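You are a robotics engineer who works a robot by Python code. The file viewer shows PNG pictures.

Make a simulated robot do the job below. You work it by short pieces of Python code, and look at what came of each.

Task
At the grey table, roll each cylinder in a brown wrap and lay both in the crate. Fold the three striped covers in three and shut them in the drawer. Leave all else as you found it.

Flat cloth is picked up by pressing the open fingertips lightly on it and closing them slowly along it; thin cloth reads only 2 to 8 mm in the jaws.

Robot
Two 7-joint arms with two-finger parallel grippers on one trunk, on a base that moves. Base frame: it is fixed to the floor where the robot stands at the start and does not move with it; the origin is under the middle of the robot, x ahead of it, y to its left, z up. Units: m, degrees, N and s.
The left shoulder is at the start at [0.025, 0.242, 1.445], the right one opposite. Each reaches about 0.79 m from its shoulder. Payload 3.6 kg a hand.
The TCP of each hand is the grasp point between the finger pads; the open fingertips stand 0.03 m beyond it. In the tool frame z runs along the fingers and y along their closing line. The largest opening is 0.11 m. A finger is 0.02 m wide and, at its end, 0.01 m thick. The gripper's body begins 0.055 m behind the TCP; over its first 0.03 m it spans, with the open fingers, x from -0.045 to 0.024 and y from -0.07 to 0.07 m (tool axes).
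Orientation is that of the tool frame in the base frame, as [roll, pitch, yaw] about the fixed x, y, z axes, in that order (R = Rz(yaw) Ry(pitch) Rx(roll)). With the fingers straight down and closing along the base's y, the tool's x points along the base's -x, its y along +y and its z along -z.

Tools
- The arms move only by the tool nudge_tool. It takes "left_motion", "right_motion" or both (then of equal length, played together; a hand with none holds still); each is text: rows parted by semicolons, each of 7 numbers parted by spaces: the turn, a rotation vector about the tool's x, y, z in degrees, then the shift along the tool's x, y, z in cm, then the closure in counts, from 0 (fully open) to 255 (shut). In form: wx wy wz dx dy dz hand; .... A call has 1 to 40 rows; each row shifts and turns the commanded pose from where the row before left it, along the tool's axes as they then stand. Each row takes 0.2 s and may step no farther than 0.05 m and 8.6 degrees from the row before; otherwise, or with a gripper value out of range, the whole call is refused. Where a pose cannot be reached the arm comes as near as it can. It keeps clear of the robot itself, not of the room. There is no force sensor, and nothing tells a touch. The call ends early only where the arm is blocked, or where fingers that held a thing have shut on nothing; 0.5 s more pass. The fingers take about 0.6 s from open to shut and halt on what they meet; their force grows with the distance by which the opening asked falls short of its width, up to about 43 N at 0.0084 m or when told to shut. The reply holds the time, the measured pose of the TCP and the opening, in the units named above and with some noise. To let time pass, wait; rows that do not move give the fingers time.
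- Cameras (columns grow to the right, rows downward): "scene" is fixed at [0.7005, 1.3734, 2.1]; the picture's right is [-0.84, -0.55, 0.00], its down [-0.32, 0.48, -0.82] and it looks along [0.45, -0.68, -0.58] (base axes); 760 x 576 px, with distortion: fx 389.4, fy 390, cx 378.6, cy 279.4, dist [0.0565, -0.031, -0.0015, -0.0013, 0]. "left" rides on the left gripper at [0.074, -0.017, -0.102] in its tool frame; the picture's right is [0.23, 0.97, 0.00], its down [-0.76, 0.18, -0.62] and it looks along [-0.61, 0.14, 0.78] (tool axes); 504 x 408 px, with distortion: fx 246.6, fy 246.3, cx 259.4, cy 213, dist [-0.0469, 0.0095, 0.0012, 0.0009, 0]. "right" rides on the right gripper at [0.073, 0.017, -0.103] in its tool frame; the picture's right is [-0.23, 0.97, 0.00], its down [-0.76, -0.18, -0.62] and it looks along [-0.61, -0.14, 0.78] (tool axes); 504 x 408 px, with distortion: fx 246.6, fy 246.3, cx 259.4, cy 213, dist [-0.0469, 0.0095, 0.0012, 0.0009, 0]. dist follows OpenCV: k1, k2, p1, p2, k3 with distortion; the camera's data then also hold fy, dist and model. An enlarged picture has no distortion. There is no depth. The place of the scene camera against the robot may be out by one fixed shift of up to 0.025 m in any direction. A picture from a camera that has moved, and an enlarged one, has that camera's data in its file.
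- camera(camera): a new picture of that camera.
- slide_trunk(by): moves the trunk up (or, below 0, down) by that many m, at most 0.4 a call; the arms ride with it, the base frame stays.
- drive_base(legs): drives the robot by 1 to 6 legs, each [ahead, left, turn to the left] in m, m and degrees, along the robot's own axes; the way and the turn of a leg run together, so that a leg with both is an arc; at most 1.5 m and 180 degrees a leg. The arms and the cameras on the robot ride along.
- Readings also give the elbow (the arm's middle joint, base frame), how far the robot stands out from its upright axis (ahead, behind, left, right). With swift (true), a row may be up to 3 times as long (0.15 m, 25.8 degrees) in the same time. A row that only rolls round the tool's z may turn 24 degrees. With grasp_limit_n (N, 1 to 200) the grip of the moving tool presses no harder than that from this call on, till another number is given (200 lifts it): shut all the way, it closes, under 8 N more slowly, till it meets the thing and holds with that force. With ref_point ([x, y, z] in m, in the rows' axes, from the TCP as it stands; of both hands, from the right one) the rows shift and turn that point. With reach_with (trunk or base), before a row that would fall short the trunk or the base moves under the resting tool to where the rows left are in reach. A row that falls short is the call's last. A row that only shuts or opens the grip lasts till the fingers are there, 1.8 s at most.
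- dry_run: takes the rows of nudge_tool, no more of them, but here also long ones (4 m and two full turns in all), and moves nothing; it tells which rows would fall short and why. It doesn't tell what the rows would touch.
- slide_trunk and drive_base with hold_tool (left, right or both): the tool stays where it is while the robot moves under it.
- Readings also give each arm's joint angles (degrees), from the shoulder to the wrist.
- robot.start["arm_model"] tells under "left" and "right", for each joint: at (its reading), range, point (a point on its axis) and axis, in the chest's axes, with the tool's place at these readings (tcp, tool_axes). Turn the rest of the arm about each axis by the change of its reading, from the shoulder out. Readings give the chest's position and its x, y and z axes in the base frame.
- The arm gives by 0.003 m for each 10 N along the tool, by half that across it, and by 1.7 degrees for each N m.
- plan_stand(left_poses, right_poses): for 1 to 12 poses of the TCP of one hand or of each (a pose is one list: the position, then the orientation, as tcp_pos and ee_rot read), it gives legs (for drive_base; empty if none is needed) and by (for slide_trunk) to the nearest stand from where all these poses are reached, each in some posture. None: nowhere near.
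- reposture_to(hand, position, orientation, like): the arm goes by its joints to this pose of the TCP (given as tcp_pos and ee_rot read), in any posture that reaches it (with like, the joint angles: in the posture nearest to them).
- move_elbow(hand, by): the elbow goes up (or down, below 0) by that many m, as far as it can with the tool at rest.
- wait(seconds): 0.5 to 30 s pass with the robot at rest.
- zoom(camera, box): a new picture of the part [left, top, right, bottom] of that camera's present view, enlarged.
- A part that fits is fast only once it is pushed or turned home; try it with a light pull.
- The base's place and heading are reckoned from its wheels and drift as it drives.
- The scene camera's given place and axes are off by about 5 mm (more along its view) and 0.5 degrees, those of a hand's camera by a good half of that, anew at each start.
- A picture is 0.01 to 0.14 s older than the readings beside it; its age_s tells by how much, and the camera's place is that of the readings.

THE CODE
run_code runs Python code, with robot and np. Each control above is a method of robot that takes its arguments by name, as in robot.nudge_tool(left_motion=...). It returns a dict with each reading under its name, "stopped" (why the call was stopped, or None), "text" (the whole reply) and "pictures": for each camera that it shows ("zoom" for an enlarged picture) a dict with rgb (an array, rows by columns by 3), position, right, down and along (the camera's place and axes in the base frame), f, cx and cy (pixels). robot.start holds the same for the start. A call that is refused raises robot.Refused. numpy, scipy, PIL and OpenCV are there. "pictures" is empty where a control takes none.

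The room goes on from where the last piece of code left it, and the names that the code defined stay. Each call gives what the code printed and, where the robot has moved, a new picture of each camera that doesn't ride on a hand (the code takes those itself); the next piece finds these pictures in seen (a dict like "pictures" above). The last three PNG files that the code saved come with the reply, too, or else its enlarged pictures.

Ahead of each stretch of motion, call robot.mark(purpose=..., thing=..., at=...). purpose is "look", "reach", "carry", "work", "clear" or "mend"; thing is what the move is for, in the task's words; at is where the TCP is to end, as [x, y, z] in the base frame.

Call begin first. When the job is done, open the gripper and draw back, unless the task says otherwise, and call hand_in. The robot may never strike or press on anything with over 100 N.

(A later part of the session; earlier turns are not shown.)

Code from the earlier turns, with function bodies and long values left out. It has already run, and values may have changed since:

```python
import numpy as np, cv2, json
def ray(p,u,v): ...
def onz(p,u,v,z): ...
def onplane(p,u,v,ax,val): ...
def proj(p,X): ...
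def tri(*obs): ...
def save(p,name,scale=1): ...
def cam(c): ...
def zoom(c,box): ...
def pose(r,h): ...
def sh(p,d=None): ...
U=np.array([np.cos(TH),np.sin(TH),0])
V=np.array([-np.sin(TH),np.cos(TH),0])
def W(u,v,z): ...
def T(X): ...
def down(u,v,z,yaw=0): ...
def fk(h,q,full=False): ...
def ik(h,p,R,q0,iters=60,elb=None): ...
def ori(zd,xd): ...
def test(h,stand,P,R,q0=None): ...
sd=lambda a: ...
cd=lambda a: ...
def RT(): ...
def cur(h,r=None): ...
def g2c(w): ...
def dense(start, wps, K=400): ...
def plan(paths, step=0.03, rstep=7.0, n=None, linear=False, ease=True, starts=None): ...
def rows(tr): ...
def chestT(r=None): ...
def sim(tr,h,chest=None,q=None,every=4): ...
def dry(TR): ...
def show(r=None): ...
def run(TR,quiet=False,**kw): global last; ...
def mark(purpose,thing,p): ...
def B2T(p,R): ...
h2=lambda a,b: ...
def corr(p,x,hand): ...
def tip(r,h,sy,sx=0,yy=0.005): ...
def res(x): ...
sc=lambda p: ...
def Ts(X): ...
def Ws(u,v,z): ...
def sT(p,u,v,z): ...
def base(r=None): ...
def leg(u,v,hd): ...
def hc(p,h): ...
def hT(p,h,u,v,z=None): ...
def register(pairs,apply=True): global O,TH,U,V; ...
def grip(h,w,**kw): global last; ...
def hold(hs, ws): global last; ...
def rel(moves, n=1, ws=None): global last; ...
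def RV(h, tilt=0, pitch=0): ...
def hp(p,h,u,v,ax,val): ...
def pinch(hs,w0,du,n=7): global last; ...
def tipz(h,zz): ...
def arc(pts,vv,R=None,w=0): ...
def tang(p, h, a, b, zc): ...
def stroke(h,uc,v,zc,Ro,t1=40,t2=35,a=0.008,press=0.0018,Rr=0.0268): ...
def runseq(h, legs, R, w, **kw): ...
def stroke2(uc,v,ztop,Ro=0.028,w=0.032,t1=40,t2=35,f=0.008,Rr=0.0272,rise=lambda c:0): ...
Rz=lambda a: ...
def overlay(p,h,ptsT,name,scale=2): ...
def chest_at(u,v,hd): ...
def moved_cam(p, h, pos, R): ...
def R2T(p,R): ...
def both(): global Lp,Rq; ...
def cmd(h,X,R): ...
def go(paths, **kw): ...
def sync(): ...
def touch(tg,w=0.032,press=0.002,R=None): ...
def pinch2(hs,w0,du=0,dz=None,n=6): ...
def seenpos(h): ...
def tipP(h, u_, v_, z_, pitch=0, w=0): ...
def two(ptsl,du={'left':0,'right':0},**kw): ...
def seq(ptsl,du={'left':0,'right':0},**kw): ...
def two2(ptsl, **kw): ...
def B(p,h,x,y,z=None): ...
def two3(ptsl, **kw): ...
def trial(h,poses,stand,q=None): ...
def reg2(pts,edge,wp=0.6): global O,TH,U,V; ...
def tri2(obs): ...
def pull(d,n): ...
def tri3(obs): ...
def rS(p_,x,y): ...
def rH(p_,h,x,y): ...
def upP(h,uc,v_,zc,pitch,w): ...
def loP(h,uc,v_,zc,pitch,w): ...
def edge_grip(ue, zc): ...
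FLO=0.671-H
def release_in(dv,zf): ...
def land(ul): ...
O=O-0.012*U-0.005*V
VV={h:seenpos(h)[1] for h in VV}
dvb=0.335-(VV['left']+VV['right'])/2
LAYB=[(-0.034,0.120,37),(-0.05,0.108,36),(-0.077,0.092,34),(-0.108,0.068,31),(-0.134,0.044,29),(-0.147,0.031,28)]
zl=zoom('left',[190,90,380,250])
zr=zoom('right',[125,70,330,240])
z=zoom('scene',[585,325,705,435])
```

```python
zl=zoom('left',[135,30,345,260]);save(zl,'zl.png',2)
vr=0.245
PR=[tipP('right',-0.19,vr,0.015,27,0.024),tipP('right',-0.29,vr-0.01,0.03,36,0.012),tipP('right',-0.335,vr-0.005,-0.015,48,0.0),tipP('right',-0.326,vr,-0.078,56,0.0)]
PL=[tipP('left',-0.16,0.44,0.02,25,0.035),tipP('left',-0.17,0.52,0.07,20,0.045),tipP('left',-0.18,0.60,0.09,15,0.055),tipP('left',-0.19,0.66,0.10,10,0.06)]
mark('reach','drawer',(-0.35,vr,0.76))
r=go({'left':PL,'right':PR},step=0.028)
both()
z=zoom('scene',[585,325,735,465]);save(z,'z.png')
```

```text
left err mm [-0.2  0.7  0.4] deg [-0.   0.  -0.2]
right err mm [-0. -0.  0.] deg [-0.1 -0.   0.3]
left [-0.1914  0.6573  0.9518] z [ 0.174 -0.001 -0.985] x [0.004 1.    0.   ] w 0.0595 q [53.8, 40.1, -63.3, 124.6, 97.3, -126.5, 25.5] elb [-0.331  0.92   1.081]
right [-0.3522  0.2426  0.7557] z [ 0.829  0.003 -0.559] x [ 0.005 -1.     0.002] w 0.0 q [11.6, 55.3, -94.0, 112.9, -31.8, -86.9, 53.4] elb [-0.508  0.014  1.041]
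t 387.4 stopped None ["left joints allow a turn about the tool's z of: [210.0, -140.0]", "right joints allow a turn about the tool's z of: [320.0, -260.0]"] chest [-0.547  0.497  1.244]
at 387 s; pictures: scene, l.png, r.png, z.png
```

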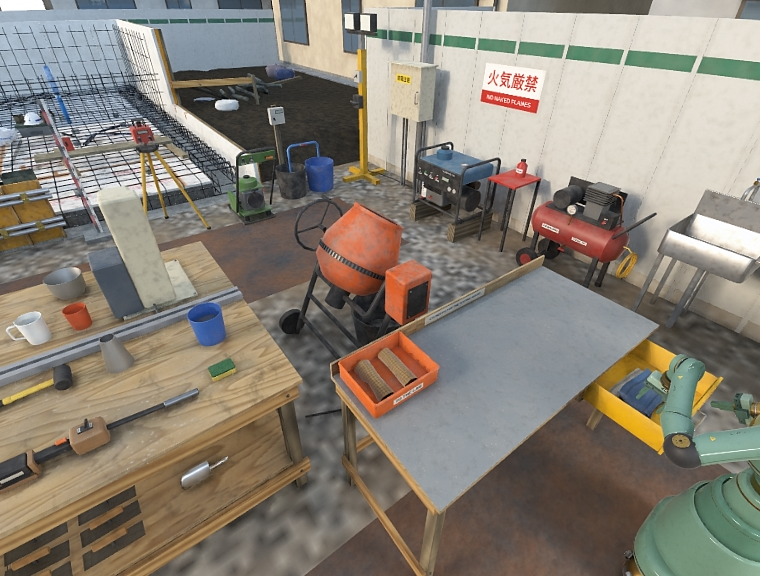

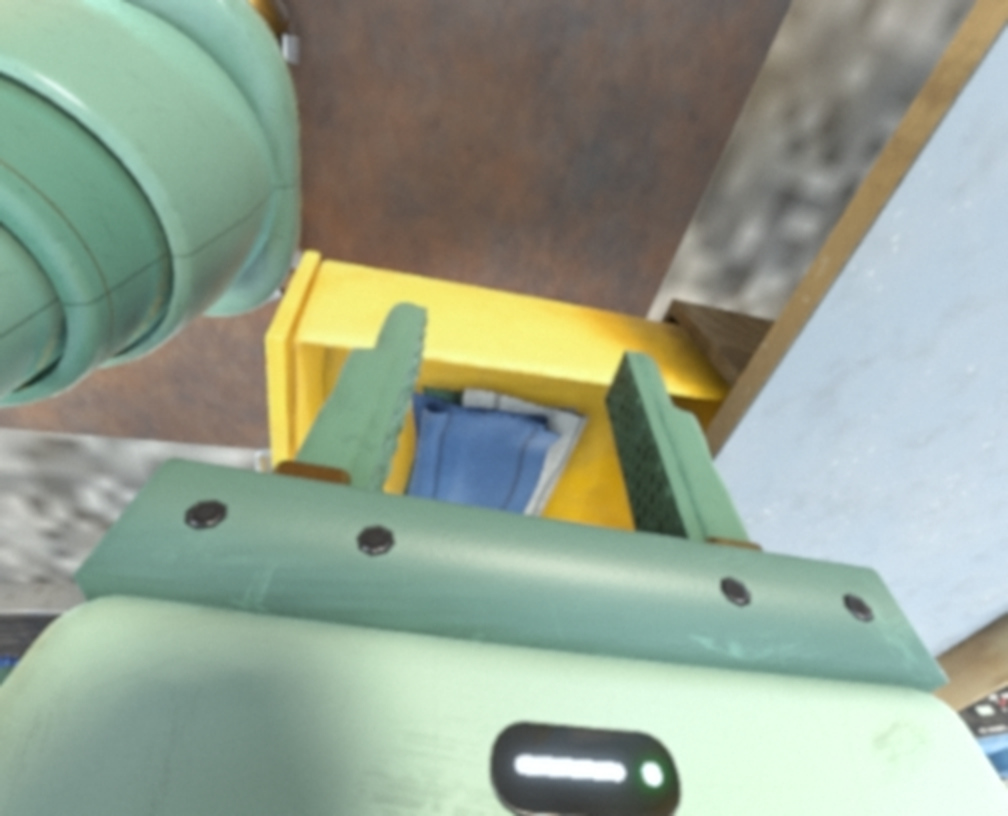

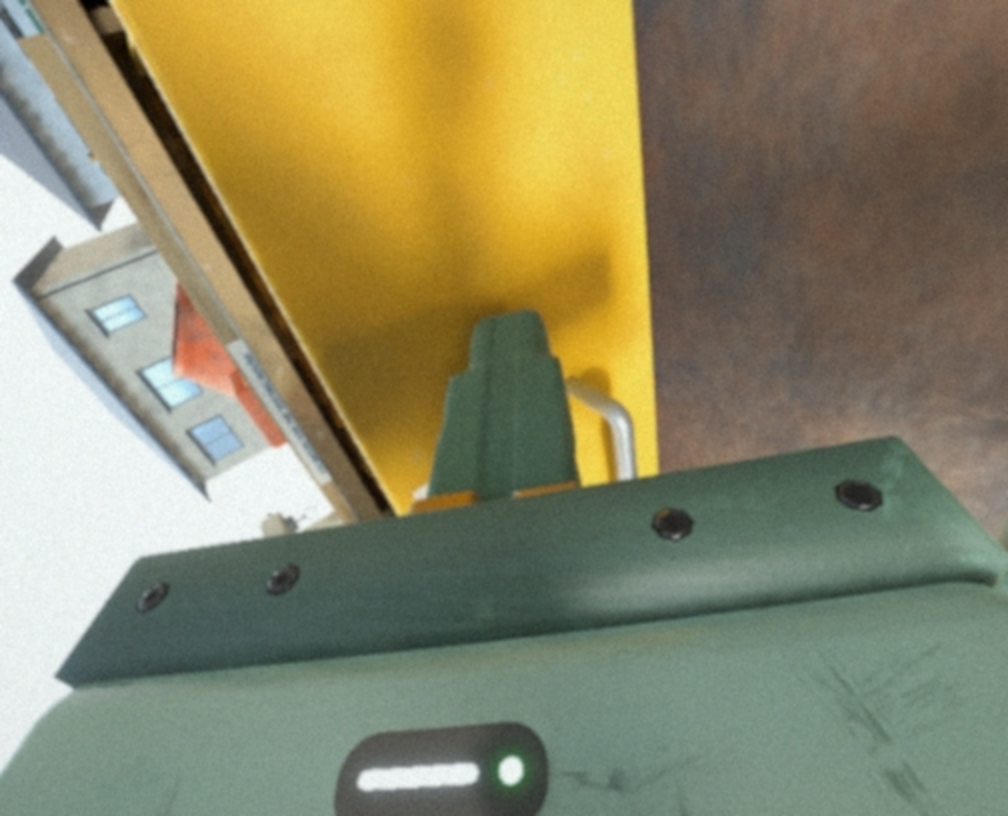

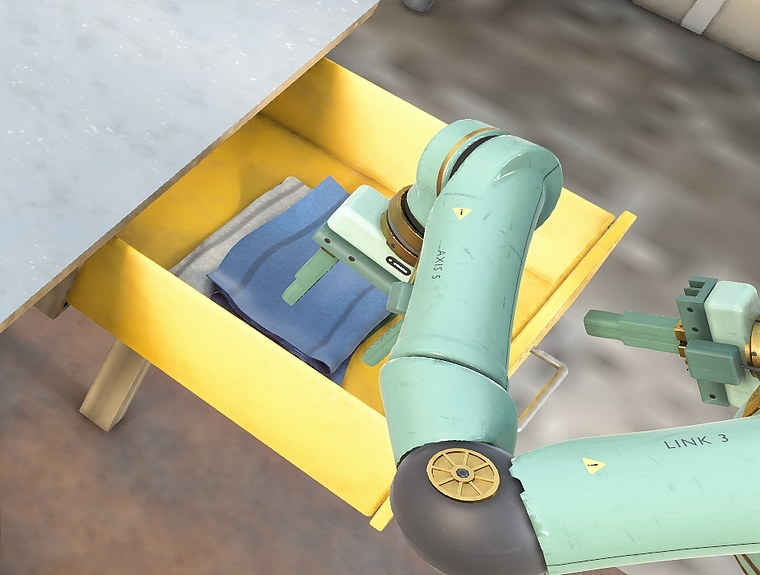

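```python
zl=zoom('left',[200,180,305,260]);save(zl,'zl.png',2)
zc_=zoom('scene',[330,320,450,425]);save(zc_,'zc.png')
print(hT(zl,'l',0,0,0.7).round(3))
print('blue',[sT(z,*a,0.70).round(3).tolist() for a in [(207,275),(329,177),(328,375)]], 'pile height ok')
```

```text
[-0.22   0.519  0.7  ]
blue [[-0.061, 0.446, 0.7], [-0.072, 0.198, 0.7], [-0.197, 0.47, 0.7]] pile height ok
at 387 s; pictures: zl.png, zc.png
```

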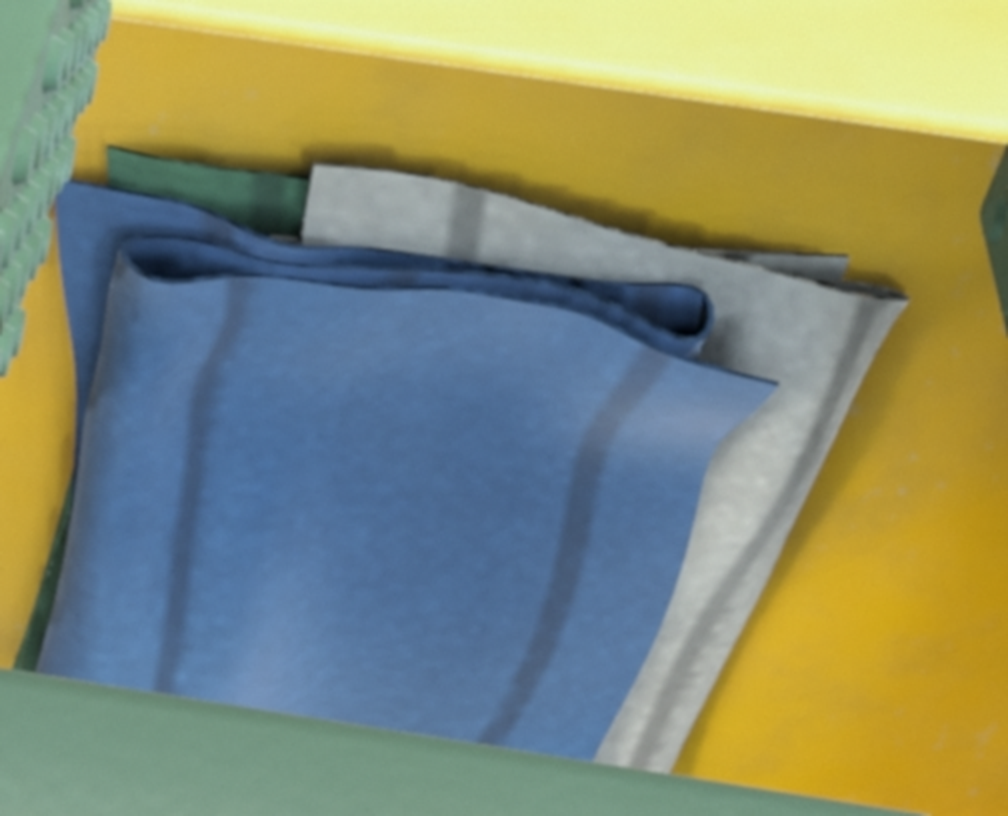

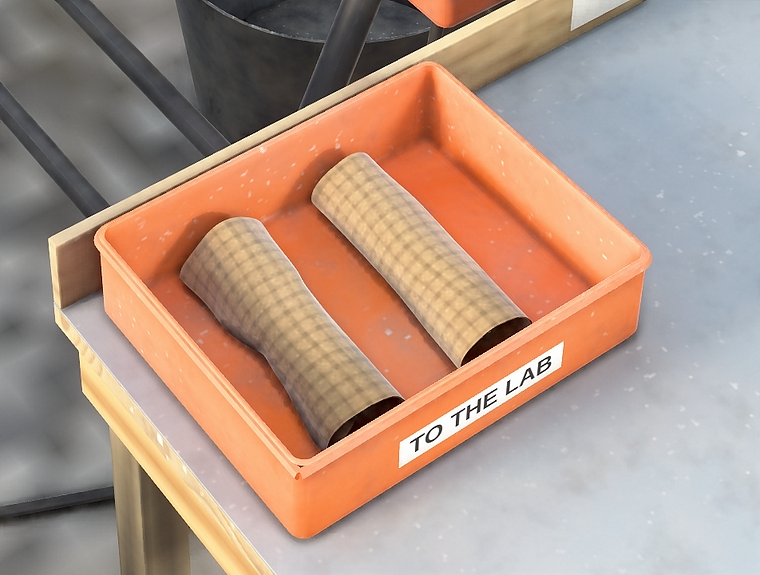

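```python
mark('work','drawer',(-0.025,vr,0.756))
go({'right':[tipP('right',-0.300,vr,-0.078,56,0.0)]},step=0.012,ease=False,quiet=True)
go({'right':[tipP('right',-0.012,vr,-0.078,56,0.0)]},step=0.018)
both()
z=zoom('scene',[570,325,680,425]);save(z,'z.png')
```

```text
right err mm [-3.5 -4.8 -1.6] deg [-0.3  0.4 -0.8]
left [-0.1921  0.6564  0.9521] z [ 0.174  0.001 -0.985] x [0.004 1.    0.002] w 0.0595 q [53.7, 40.1, -63.3, 124.5, 97.1, -126.4, 25.5] elb [-0.331  0.92   1.081]
right [-0.0417  0.2378  0.7541] z [ 0.825 -0.015 -0.565] x [-0.015 -1.     0.005] w 0.0 q [47.1, 38.9, -90.8, 78.0, -9.2, -49.5, 30.9] elb [-0.355  0.082  1.046]
t 392.6 stopped None ["right joints allow a turn about the tool's z of: [270.0, -240.0]"] chest [-0.548  0.496  1.244]
at 393 s; pictures: scene, l.png, r.png, z.png
```

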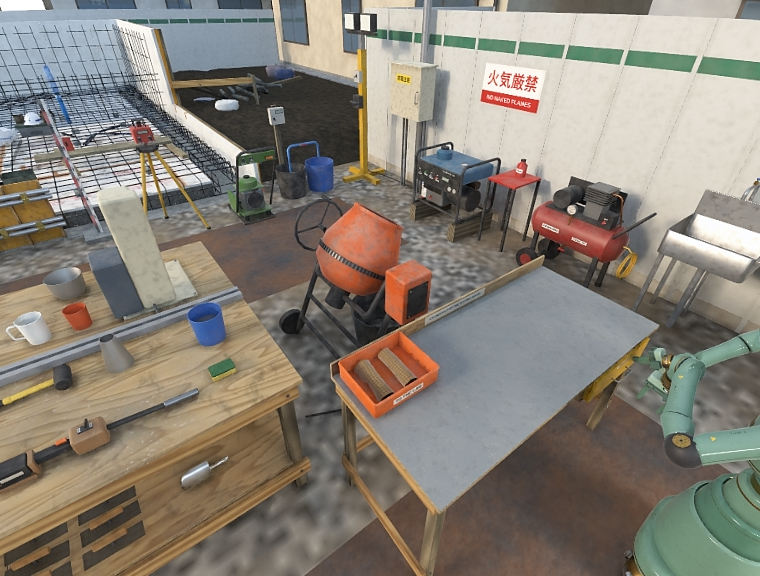

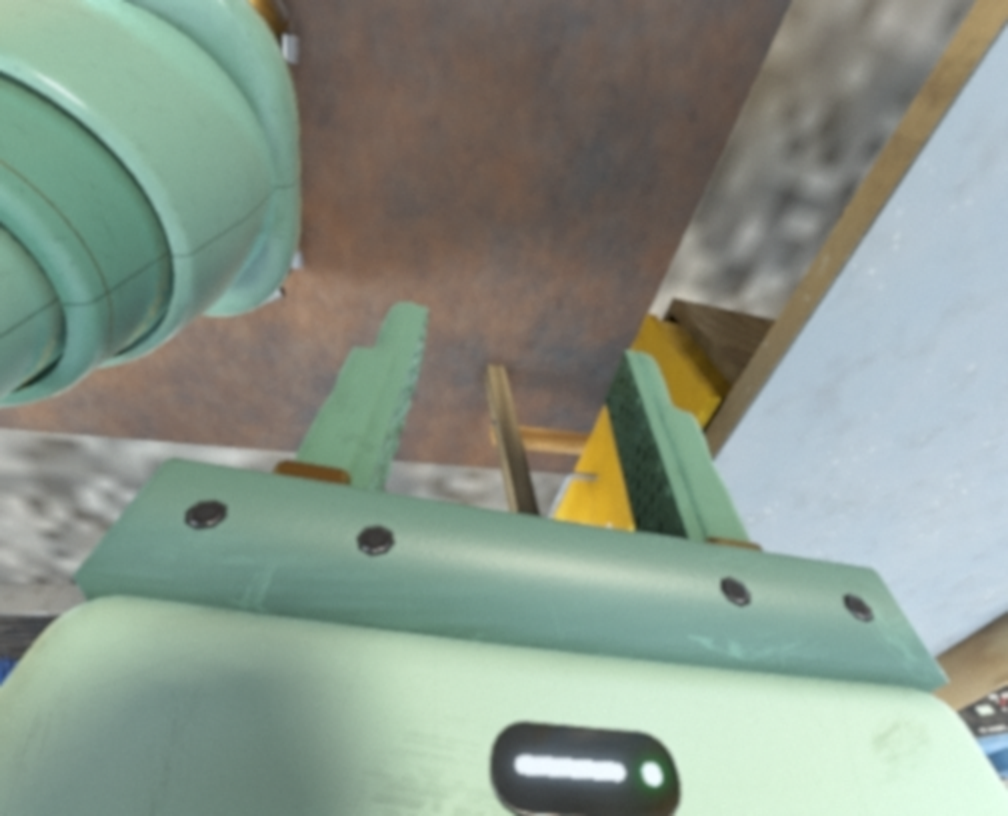

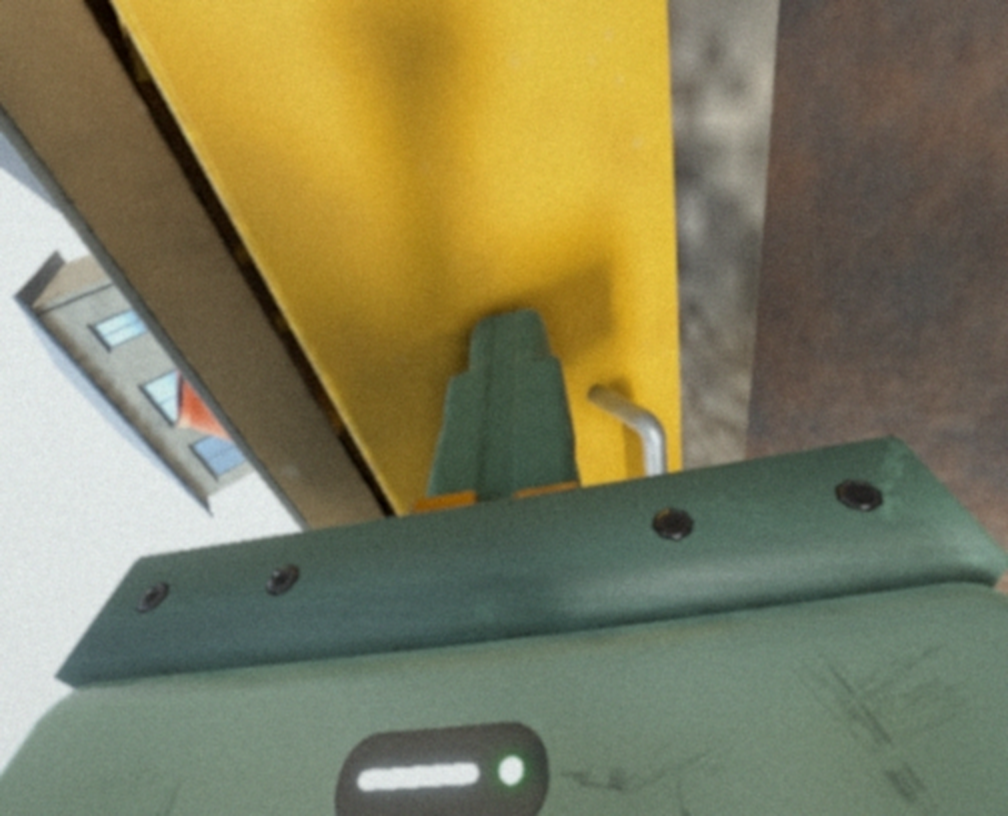

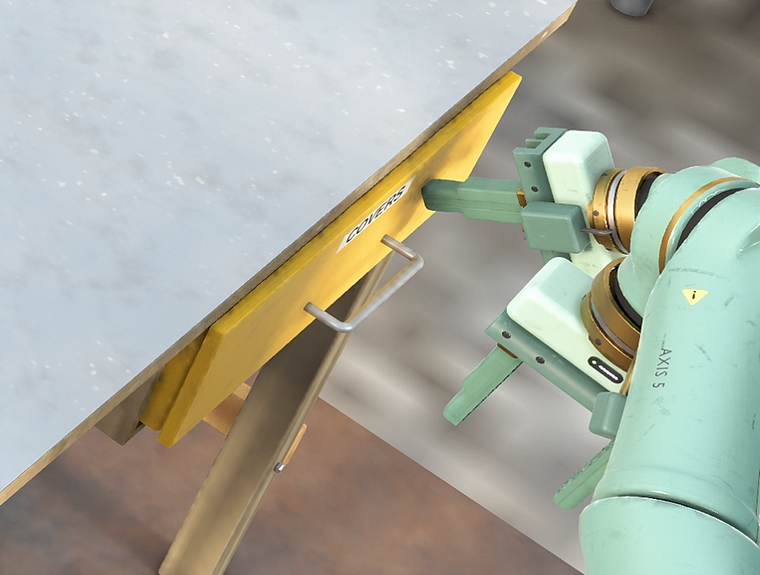

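```python
u0=sT(z,307,308,0.708)[0];print(sT(z,307,308,0.708).round(4),sT(z,386,240,0.708).round(4))
rem=0.002-u0;print(rem)
p0=cur('right')[0]
go({'right':[tipP('right',-0.012+rem+0.004,vr-0.002,-0.078,56,0.0)]},n=4,ease=False)
print('moved',(cur('right')[0]-p0).round(4))
z=zoom('scene',[570,325,680,425]);save(z,'z.png')
```

```text
[-0.0116  0.4007  0.708 ] [-0.0124  0.2796  0.708 ]
0.01356162835152151
right err mm [-7.6 -3.2 -1.6] deg [-0.3  0.6 -0.6]
left [-0.1931  0.6567  0.9524] z [ 0.175  0.001 -0.985] x [0.004 1.    0.002] w 0.0595 q [53.7, 40.1, -63.3, 124.5, 97.1, -126.4, 25.5] elb [-0.331  0.92   1.081]
right [-0.0282  0.2374  0.7541] z [ 0.823 -0.012 -0.568] x [-0.011 -1.     0.005] w 0.0 q [48.4, 37.3, -90.9, 74.4, -8.7, -46.6, 29.6] elb [-0.347  0.089  1.047]
t 393.6 stopped None ["right joints allow a turn about the tool's z of: [270.0, -240.0]"] chest [-0.55   0.496  1.244]
moved [ 0.0135 -0.0003  0.    ]
at 394 s; pictures: scene, z.png
```

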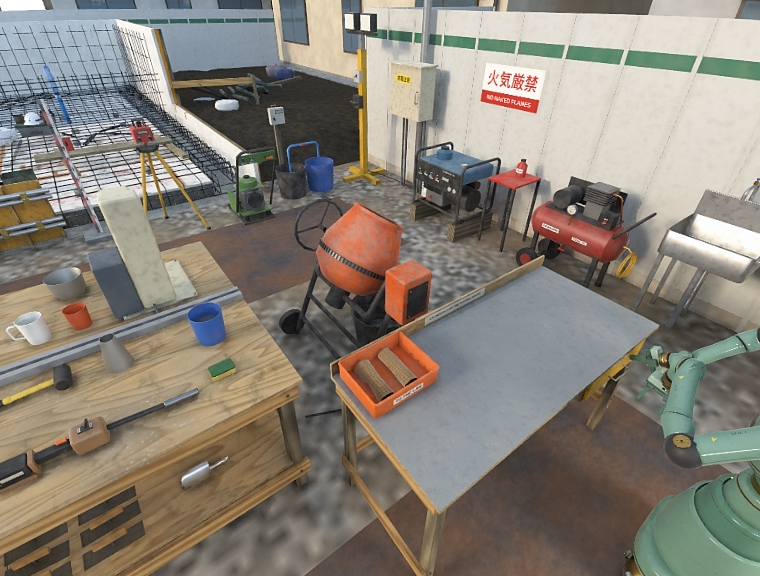

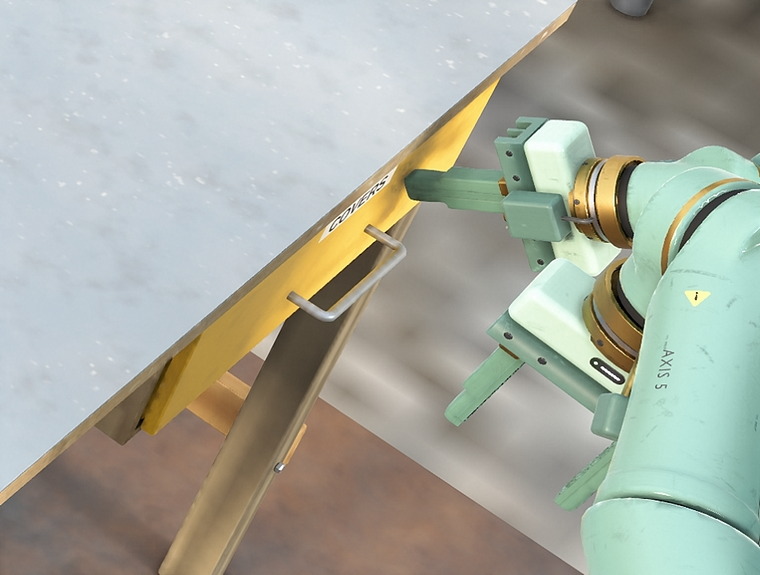

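```python
mark('clear','drawer',(-0.2,0.25,0.9))
go({'right':[tipP('right',-0.05,vr,-0.072,54,0.0),tipP('right',-0.13,vr,-0.02,38,0.04),tipP('right',-0.19,vr+0.01,0.06,20,0.07)]},step=0.028)
z=zoom('scene',[570,325,680,425]);save(z,'z.png')
zt=zoom('scene',[320,240,680,520]);save(zt,'zt.png')
print(sT(z,290,297,0.708).round(4),sT(z,368,229,0.708).round(4))
zc_=zoom('scene',[330,320,450,425]);save(zc_,'zc.png')
```

```text
right err mm [-0.1  0.3 -0.4] deg [ 0.1 -0.1  0.2]
left [-0.1915  0.6568  0.9518] z [ 0.174  0.001 -0.985] x [0.004 1.    0.002] w 0.0595 q [53.7, 40.1, -63.3, 124.5, 97.1, -126.4, 25.5] elb [-0.331  0.92   1.081]
right [-0.2025  0.2529  0.9058] z [ 0.344  0.003 -0.939] x [ 0.003 -1.    -0.002] w 0.0704 q [65.2, 61.9, -90.9, 130.8, 66.0, -87.2, 12.4] elb [-0.378 -0.005  1.154]
t 396.6 stopped None ["right joints allow a turn about the tool's z of: [160.0, -190.0]"] chest [-0.548  0.496  1.244]
[0.0021 0.4006 0.708 ] [0.0022 0.2796 0.708 ]
at 397 s; pictures: scene, z.png, zt.png, zc.png
```

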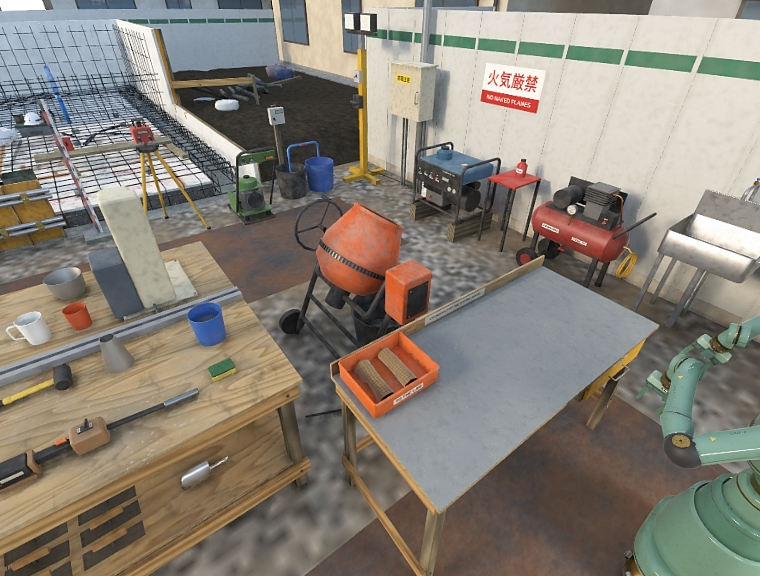

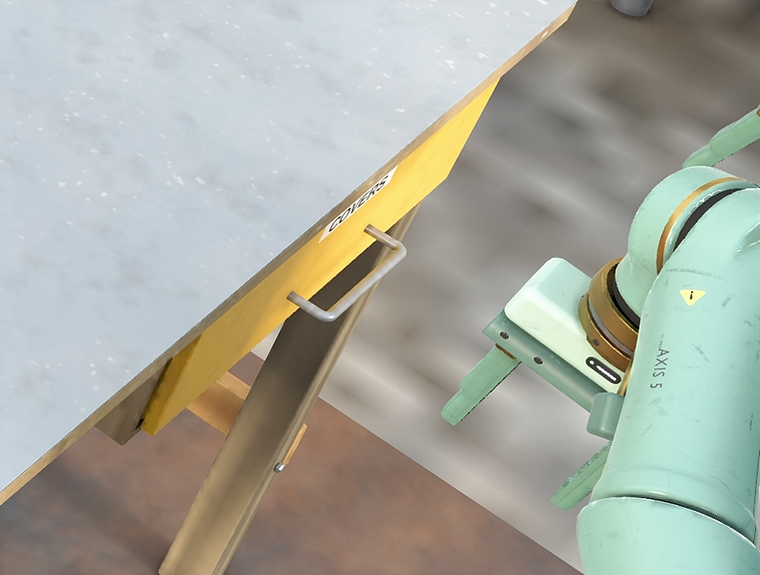

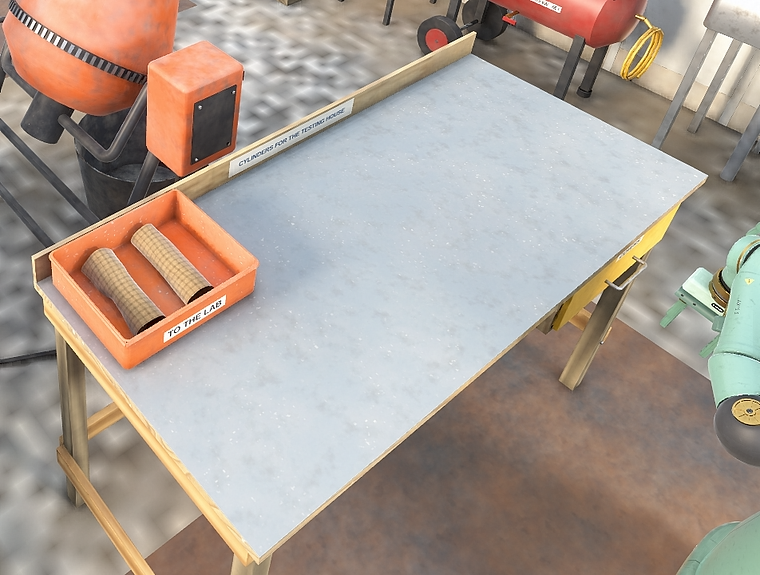

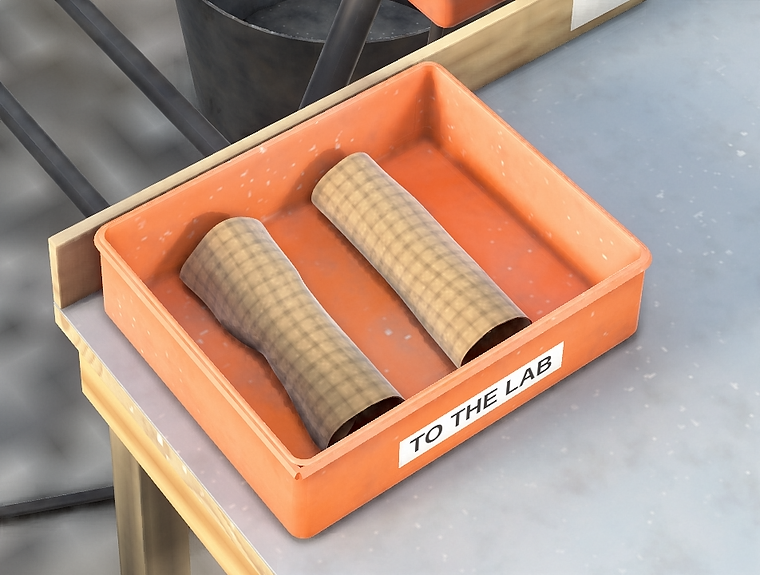

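Request:
hand_in()

```text
Handed in.
```

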